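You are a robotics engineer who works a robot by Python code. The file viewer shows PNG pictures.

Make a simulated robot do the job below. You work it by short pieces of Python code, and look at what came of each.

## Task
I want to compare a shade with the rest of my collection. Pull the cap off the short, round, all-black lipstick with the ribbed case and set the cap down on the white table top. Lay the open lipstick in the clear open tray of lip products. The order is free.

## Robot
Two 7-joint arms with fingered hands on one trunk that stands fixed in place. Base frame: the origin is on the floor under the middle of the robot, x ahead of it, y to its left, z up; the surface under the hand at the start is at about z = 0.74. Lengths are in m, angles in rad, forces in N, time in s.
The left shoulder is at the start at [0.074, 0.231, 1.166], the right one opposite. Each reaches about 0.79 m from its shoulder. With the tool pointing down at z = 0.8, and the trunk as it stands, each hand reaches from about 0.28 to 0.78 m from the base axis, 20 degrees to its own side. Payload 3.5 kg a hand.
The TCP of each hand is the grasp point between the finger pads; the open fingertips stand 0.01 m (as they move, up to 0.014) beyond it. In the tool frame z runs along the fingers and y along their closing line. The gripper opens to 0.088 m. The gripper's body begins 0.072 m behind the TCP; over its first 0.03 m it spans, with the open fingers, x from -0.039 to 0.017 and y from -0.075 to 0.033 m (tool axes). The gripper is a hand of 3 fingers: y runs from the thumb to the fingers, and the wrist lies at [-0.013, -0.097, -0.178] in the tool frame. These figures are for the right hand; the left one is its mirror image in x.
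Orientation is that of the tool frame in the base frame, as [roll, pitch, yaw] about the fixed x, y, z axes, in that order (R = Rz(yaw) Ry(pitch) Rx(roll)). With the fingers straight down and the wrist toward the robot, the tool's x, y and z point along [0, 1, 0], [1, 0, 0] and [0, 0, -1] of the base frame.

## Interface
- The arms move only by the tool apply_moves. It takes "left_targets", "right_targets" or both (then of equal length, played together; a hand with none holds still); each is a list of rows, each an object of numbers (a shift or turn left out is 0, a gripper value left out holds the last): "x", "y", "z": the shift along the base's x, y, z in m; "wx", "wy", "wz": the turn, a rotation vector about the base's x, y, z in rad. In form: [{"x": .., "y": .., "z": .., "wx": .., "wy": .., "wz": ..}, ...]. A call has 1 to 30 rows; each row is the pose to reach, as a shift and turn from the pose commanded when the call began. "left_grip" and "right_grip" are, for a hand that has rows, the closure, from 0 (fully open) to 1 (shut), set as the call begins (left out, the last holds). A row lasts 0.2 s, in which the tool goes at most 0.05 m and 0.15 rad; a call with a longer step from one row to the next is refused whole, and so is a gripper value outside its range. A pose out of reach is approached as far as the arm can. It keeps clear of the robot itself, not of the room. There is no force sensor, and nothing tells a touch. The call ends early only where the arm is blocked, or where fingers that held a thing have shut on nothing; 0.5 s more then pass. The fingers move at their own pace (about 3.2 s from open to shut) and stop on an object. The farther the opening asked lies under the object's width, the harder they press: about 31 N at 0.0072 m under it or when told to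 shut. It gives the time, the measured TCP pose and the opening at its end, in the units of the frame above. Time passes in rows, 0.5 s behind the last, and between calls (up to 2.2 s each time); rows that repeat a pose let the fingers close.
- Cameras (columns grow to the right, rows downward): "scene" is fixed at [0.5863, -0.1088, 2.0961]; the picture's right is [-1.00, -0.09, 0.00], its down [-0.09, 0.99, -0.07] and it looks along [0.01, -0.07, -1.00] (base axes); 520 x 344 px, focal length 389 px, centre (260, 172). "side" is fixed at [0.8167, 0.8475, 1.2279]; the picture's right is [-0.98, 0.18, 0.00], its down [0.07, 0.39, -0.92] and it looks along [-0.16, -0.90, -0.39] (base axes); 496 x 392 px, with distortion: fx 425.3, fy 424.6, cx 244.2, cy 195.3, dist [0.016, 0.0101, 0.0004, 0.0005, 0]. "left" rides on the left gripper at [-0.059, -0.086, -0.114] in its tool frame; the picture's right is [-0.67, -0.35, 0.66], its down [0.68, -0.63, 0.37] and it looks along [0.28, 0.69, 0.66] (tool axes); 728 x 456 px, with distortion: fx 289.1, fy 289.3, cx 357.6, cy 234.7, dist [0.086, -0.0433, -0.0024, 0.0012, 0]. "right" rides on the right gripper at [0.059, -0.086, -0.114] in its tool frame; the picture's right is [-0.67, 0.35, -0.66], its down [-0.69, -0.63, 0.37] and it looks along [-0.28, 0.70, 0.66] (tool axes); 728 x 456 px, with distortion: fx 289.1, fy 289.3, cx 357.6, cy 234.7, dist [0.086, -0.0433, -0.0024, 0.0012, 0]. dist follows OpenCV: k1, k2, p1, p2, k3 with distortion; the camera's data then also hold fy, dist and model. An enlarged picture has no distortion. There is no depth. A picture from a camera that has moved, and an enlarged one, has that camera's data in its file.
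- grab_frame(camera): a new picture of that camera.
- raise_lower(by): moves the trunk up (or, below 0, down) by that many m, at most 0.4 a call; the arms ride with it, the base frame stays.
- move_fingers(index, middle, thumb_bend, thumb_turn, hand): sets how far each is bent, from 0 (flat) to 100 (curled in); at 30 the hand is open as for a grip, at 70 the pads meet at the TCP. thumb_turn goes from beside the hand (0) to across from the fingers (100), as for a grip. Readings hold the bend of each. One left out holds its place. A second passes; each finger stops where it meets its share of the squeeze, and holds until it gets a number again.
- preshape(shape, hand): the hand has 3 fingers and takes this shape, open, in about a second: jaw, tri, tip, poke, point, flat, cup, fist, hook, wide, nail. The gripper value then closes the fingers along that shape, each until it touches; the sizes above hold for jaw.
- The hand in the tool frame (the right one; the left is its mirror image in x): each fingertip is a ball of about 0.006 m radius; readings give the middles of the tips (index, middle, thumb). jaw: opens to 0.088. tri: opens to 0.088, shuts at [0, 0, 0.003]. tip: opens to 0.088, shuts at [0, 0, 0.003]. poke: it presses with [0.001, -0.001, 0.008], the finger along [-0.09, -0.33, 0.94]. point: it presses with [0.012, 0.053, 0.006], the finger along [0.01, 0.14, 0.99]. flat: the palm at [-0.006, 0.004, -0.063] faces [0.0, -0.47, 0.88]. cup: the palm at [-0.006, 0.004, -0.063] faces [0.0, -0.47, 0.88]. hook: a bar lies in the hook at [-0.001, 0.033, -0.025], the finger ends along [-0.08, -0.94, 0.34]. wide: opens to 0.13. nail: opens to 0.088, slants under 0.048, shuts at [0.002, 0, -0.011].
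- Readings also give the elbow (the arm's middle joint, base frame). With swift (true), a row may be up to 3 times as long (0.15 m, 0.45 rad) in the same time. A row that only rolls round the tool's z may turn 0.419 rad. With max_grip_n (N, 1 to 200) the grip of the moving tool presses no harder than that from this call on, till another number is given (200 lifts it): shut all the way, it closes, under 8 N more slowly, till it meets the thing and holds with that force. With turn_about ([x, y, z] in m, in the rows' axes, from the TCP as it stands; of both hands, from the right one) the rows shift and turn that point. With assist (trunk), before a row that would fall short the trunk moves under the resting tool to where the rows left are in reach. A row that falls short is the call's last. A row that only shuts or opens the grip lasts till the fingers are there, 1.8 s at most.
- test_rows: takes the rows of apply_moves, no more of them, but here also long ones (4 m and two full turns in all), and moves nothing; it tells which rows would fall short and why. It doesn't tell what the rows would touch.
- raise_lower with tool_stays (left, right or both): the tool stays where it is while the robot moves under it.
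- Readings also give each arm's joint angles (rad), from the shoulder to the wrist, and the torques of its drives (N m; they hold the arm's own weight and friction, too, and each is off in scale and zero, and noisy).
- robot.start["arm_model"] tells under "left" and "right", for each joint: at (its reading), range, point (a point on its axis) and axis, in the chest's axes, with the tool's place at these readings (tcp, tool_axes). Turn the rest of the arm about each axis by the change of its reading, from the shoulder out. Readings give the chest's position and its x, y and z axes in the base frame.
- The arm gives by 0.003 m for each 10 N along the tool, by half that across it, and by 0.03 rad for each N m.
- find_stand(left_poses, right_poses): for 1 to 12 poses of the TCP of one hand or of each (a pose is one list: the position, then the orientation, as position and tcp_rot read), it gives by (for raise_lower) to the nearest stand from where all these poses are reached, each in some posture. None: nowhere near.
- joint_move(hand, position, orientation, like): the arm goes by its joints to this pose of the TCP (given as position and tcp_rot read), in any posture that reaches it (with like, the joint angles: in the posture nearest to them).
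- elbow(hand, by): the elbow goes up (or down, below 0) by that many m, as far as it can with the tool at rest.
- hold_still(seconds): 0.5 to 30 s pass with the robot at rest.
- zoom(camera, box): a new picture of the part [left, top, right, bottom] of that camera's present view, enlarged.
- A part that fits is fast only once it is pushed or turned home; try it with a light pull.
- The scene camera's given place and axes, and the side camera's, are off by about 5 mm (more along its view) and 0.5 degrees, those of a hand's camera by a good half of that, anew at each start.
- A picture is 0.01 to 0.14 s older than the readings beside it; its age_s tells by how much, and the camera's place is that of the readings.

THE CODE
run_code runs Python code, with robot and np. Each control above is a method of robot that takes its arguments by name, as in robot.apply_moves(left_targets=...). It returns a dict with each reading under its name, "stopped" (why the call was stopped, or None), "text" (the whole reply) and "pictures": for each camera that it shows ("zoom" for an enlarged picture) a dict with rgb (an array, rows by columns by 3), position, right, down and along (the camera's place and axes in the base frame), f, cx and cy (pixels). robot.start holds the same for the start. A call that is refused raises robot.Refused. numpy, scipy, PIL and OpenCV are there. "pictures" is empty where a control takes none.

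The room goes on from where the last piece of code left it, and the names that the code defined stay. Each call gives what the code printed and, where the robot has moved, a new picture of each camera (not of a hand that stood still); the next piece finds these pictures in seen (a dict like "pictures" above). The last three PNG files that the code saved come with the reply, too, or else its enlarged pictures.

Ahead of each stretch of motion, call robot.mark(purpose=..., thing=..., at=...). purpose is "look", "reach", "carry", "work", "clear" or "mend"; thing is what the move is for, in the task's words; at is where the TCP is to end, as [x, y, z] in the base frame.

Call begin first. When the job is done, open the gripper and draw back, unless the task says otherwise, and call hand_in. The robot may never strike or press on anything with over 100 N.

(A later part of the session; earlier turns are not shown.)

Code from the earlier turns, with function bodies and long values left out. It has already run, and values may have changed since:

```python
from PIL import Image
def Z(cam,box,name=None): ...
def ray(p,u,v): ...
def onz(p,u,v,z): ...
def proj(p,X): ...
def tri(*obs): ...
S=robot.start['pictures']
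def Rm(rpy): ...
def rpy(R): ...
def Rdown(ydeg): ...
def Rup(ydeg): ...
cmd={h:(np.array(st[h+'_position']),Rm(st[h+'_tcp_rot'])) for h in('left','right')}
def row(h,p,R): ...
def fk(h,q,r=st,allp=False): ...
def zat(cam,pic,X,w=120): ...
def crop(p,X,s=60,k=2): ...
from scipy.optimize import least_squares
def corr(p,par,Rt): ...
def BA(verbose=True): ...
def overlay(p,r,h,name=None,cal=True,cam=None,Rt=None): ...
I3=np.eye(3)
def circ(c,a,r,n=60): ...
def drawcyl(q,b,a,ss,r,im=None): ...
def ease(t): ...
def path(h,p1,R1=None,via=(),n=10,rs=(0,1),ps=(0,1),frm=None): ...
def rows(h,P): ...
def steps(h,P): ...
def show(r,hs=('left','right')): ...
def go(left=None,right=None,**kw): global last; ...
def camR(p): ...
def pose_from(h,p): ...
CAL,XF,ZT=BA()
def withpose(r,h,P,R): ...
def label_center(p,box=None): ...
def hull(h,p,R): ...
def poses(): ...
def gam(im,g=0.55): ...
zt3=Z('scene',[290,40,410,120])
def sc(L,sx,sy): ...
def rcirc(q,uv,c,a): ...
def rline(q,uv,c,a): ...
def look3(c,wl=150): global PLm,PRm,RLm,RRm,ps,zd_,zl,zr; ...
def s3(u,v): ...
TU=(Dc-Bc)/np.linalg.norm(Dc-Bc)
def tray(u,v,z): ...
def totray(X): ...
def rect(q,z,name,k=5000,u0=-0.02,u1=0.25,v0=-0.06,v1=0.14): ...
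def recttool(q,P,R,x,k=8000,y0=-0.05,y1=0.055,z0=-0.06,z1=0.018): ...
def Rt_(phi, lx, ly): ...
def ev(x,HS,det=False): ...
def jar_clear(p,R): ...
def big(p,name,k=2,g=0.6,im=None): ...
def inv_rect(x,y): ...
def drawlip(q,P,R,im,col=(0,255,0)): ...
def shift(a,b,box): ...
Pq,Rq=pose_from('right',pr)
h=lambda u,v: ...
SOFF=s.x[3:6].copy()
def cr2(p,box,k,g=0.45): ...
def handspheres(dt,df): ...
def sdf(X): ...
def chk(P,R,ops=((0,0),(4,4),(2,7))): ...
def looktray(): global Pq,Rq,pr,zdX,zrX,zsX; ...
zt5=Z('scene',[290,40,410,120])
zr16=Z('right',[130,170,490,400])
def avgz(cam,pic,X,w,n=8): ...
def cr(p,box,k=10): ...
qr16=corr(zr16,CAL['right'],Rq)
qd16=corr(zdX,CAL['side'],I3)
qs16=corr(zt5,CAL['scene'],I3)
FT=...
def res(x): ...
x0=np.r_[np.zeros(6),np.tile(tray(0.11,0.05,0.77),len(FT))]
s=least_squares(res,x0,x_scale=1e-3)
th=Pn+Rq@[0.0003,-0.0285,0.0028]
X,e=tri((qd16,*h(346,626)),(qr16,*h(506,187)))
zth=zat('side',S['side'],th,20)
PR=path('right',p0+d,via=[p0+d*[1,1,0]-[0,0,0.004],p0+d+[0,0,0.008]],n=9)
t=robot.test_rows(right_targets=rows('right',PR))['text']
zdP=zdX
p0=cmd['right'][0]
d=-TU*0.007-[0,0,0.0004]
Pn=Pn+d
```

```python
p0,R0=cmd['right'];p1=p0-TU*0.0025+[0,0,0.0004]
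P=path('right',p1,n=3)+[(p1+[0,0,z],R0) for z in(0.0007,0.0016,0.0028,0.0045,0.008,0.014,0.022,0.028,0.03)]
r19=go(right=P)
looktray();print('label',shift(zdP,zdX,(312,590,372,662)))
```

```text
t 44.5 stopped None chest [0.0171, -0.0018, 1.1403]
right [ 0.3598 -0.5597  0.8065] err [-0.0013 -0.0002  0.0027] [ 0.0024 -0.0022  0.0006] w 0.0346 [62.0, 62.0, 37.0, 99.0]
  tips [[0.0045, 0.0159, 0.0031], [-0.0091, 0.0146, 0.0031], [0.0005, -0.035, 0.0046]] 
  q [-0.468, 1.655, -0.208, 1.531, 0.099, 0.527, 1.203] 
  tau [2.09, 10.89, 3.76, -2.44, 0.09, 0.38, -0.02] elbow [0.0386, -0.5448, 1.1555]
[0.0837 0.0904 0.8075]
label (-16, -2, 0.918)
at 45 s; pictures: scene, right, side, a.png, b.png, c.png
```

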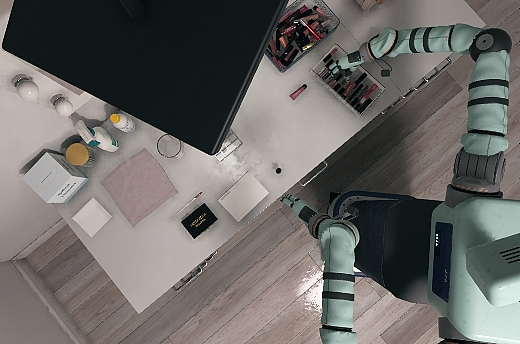

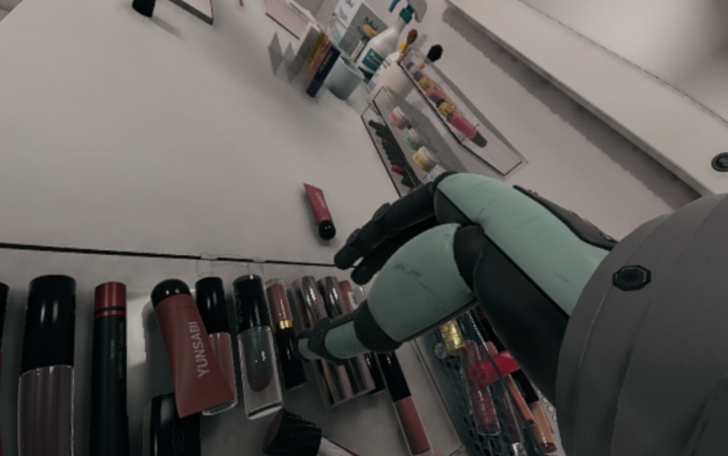

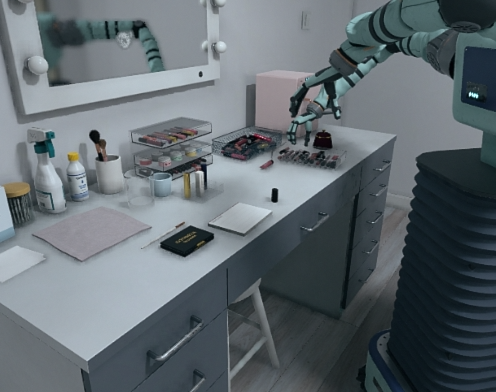

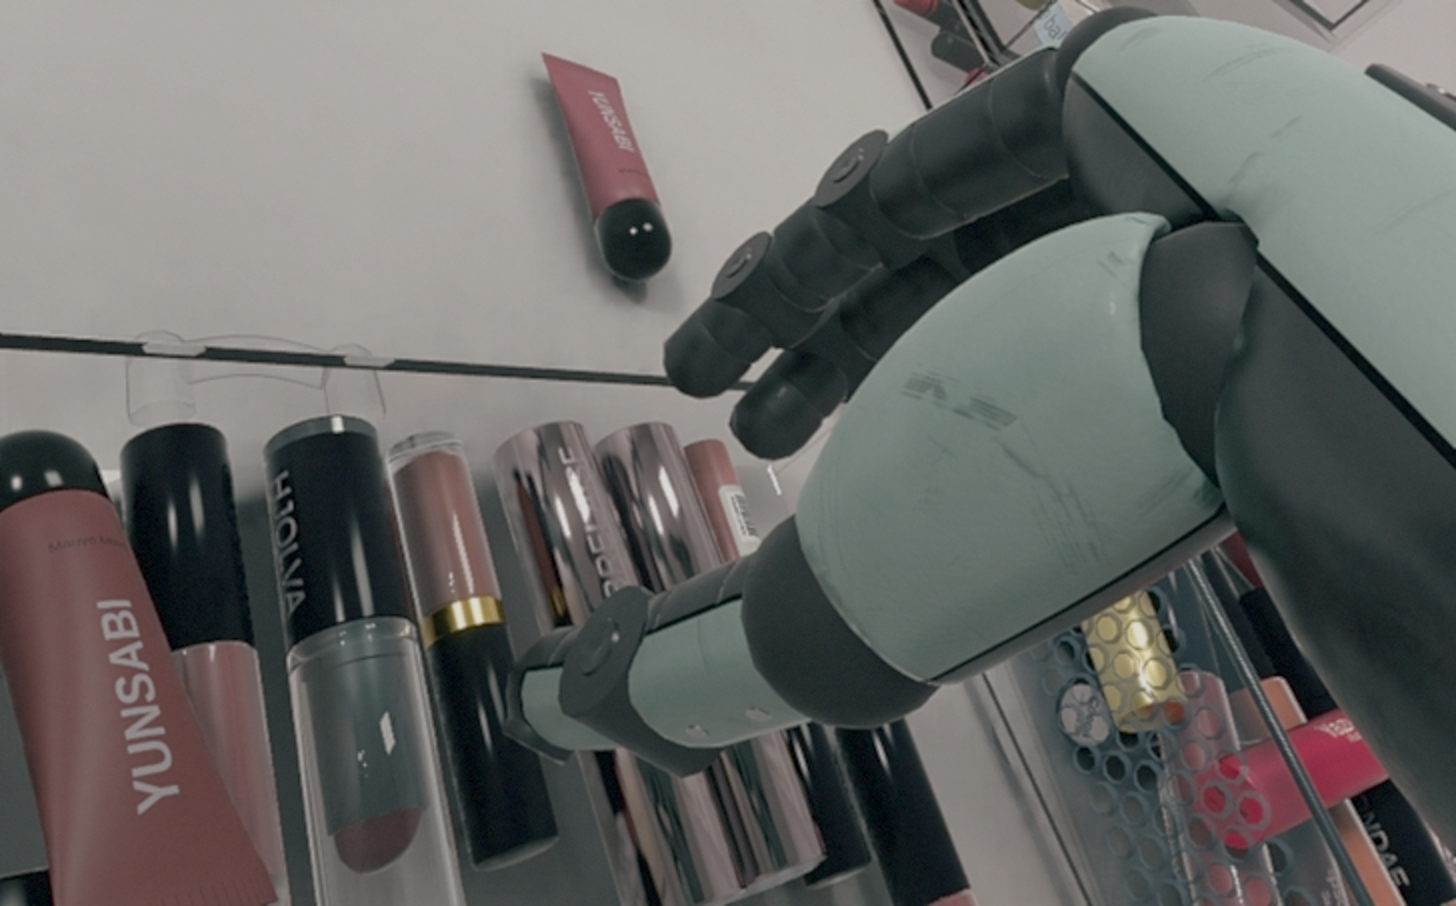

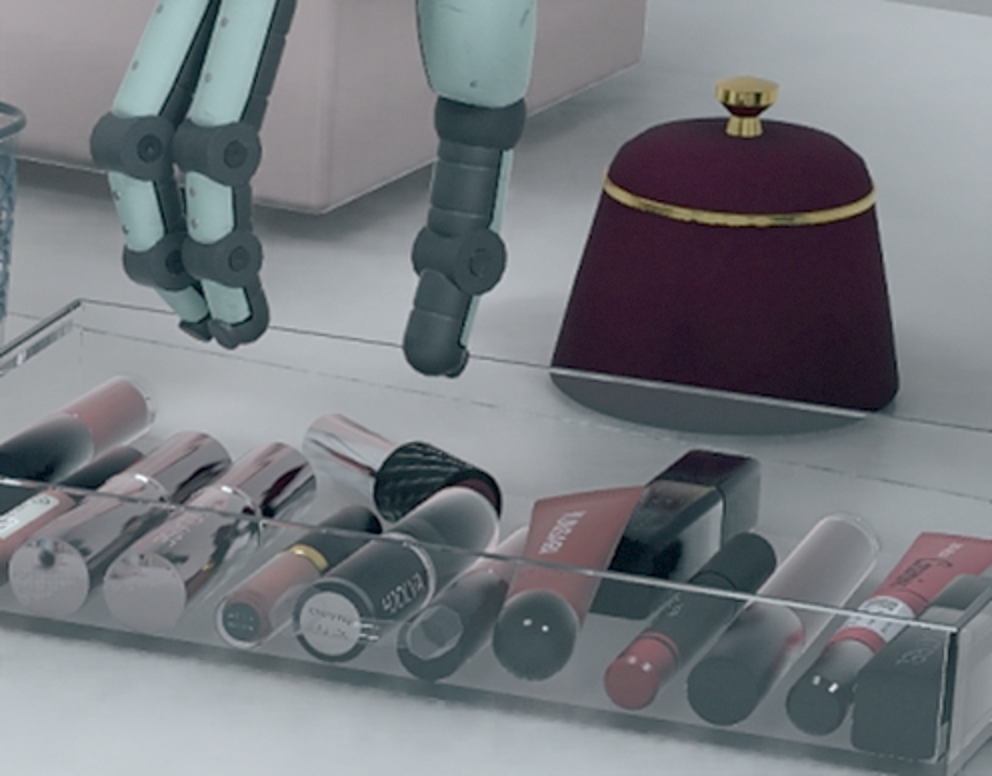

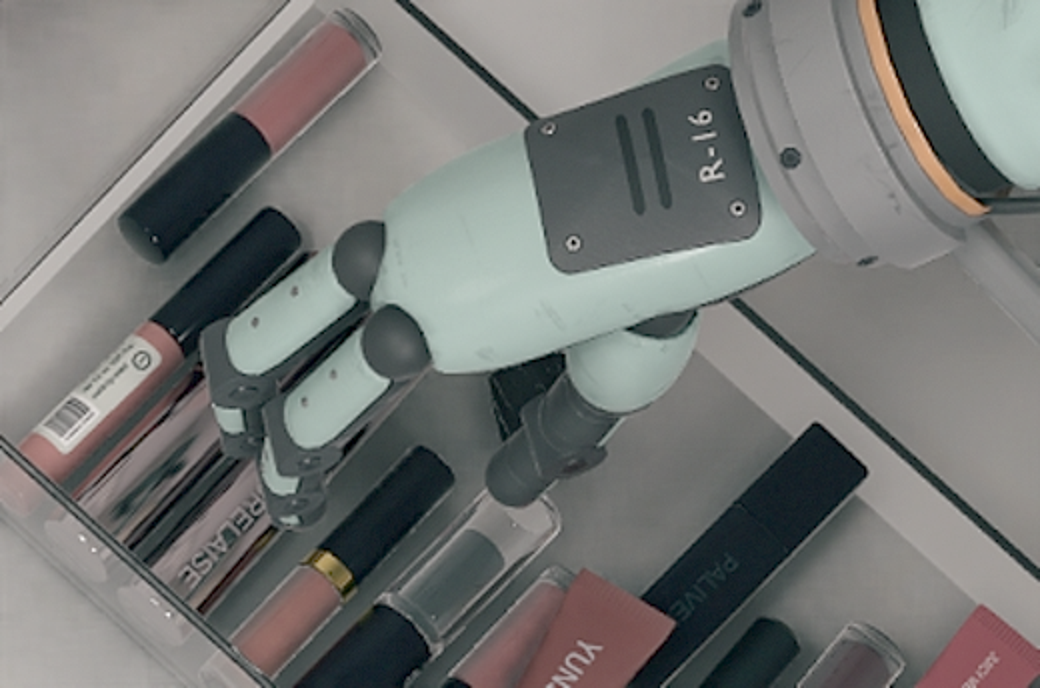

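```python
p0=cmd['right'][0];REND=np.array([0.34,-0.45,0.99])
PR=path('right',REND,Rdown(10),via=[p0+[0,0,0.12]],n=10,rs=(0.2,1))
t=robot.test_rows(right_targets=rows('right',PR))['text'];print(steps('right',PR));assert t.startswith('every row'),t
robot.mark(purpose='clear',thing='open lipstick in the clear tray',at=[float(x) for x in REND])
r20=go(right=PR,right_grip=0.0)
zdF=zat('side',S['side'],tray(0.1,0.035,0.775),56);big(zdF,'a.png');print('label',shift(zdP,zdF,(312,590,372,662)))
zt6=Z('scene',[290,40,410,120]);Image.fromarray(gam(np.vstack([zt3['rgb'],zt6['rgb']]),0.75)).resize((1040,1376),Image.BICUBIC).save('b.png')
big(Z('side',[200,110,360,230]),'c.png',2,0.8)
```

```text
(np.float64(0.033925987058018005), 0.052803554537591973)
t 47.0 stopped None chest [0.0167, -0.0015, 1.1408]
right [ 0.3361 -0.4506  0.9926] err [-0.0039 -0.0006  0.0026] [ 0.0023  0.0041 -0.0023] w 0.0816 [33.0, 30.0, 34.0, 97.0]
  tips [[0.0051, 0.0464, 0.0032], [-0.0088, 0.0497, 0.0029], [0.0002, -0.0498, 0.0006]] 
  q [-1.033, 1.424, 1.131, 2.211, -1.82, 1.037, 2.991] 
  tau [-0.5, 3.91, 5.18, -2.05, 0.03, -0.27, -0.04] elbow [-0.0437, -0.5246, 1.1807]
label (-16, -2, 0.918)
at 48 s; pictures: scene, right, side, a.png, b.png, c.png
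```

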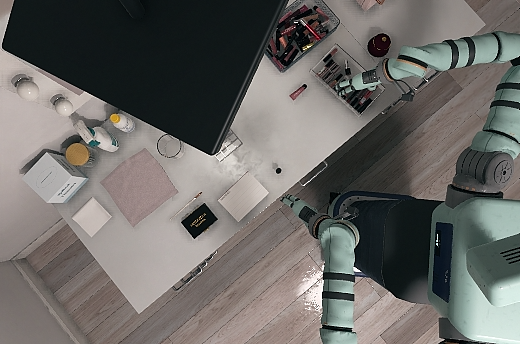

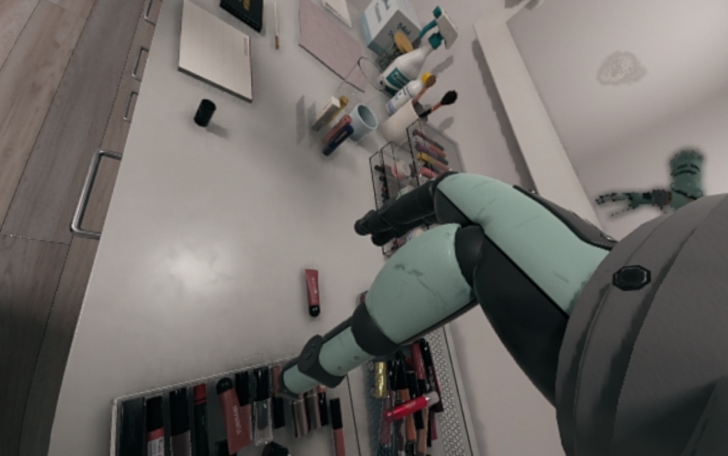

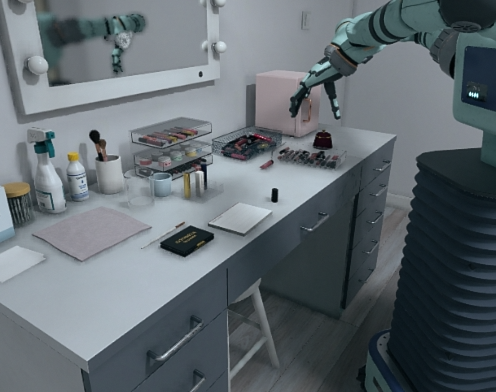

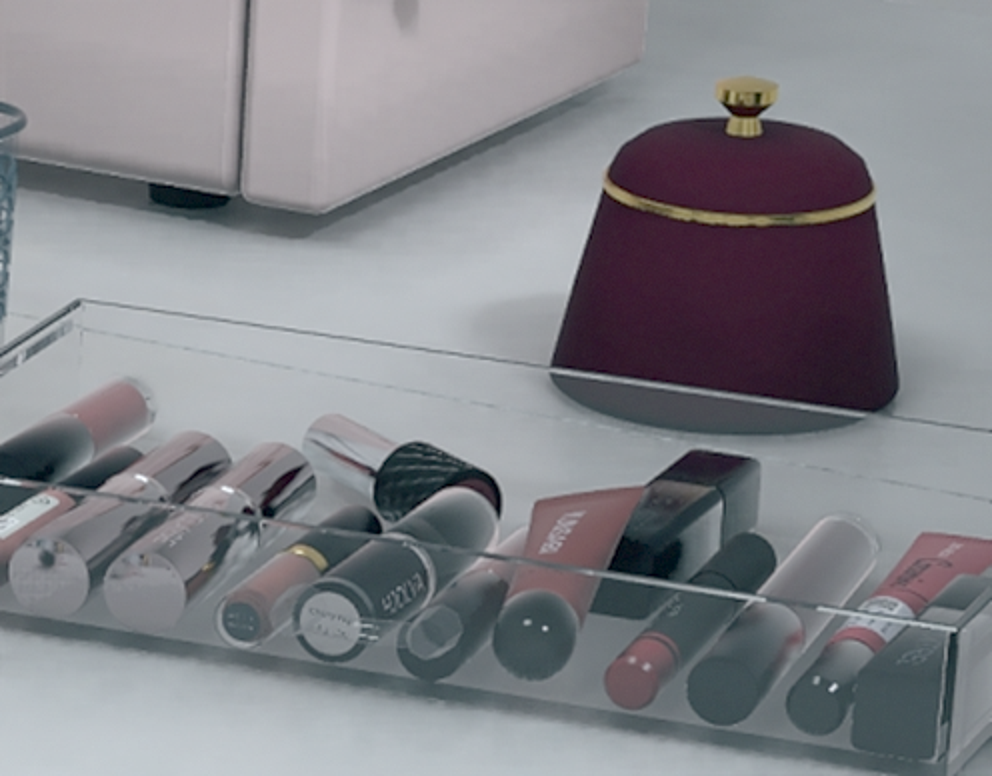

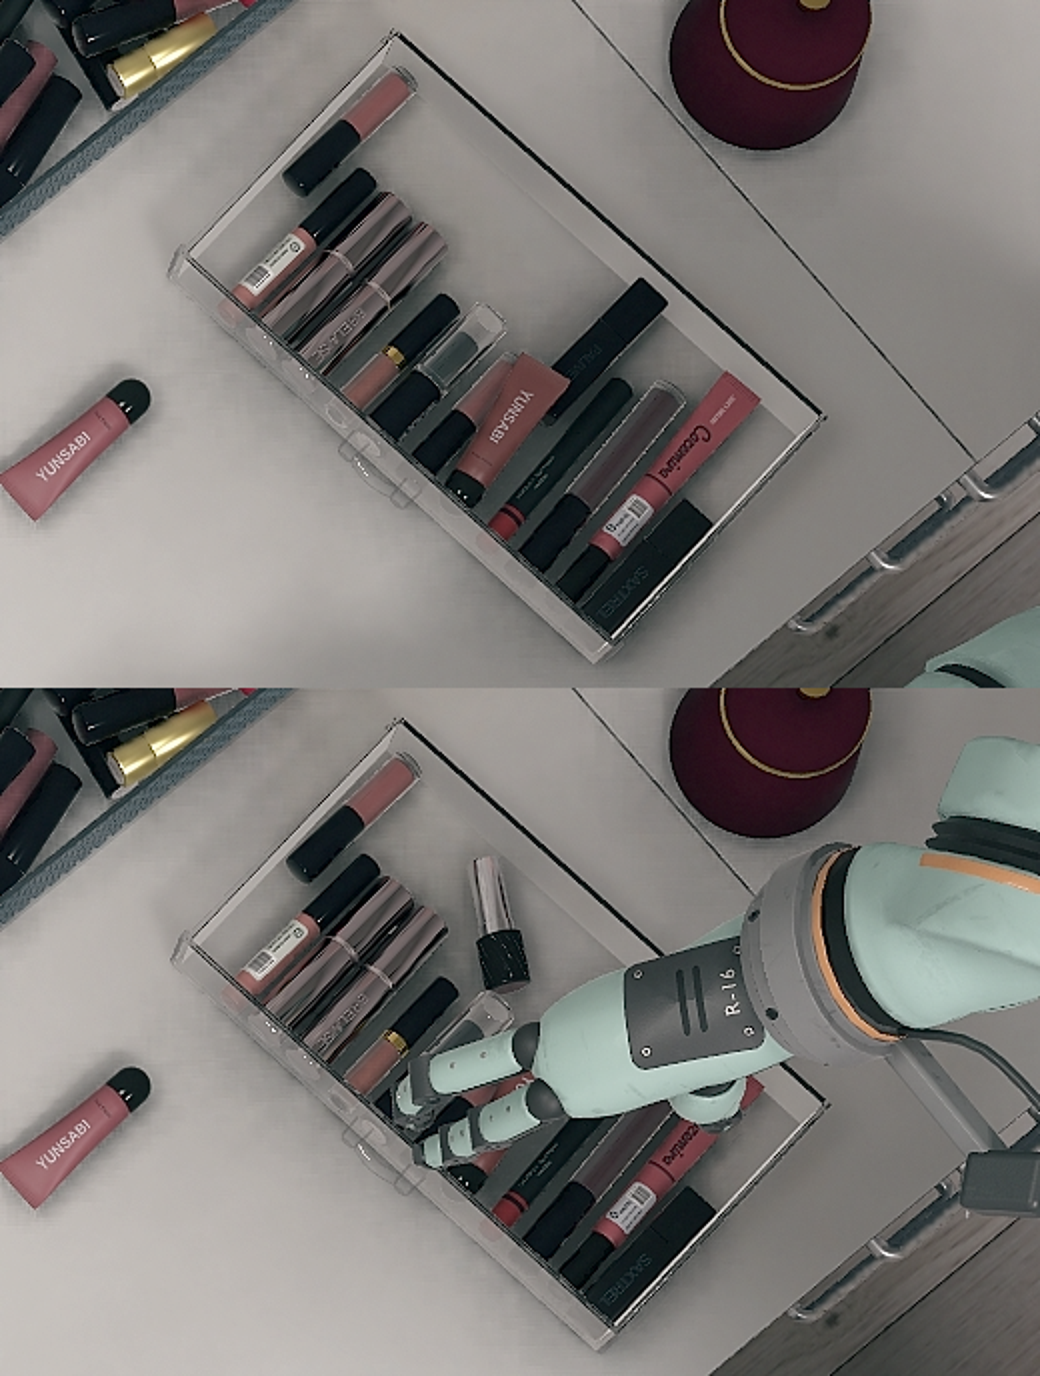

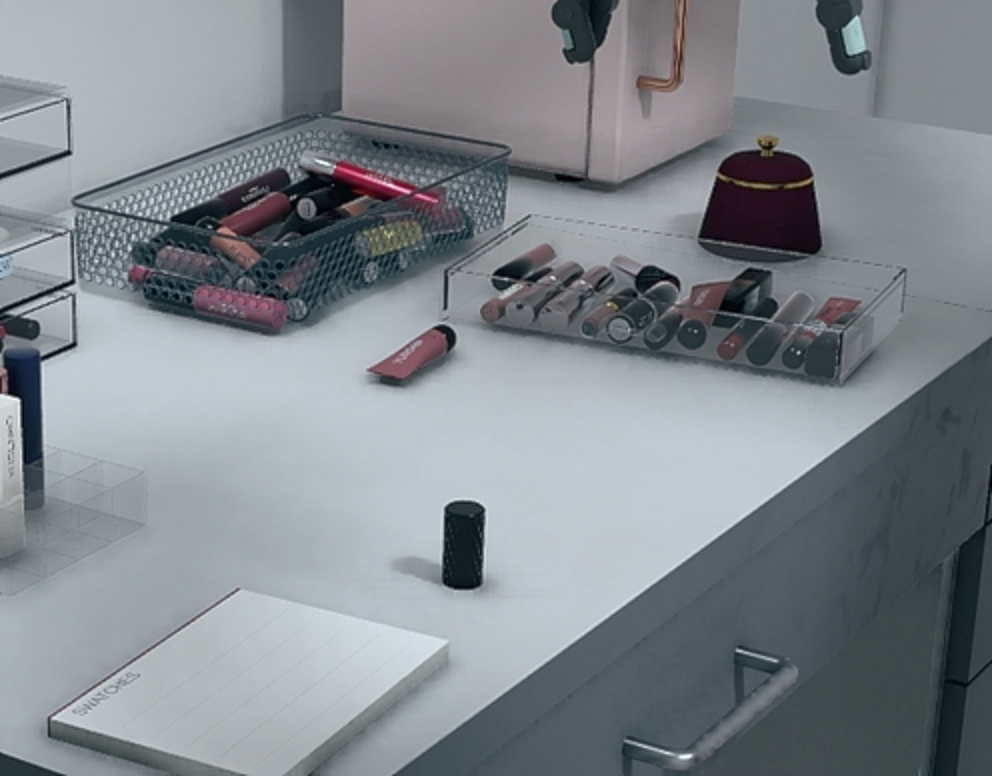

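Request:
hand_in()

```text
Handed in.
```

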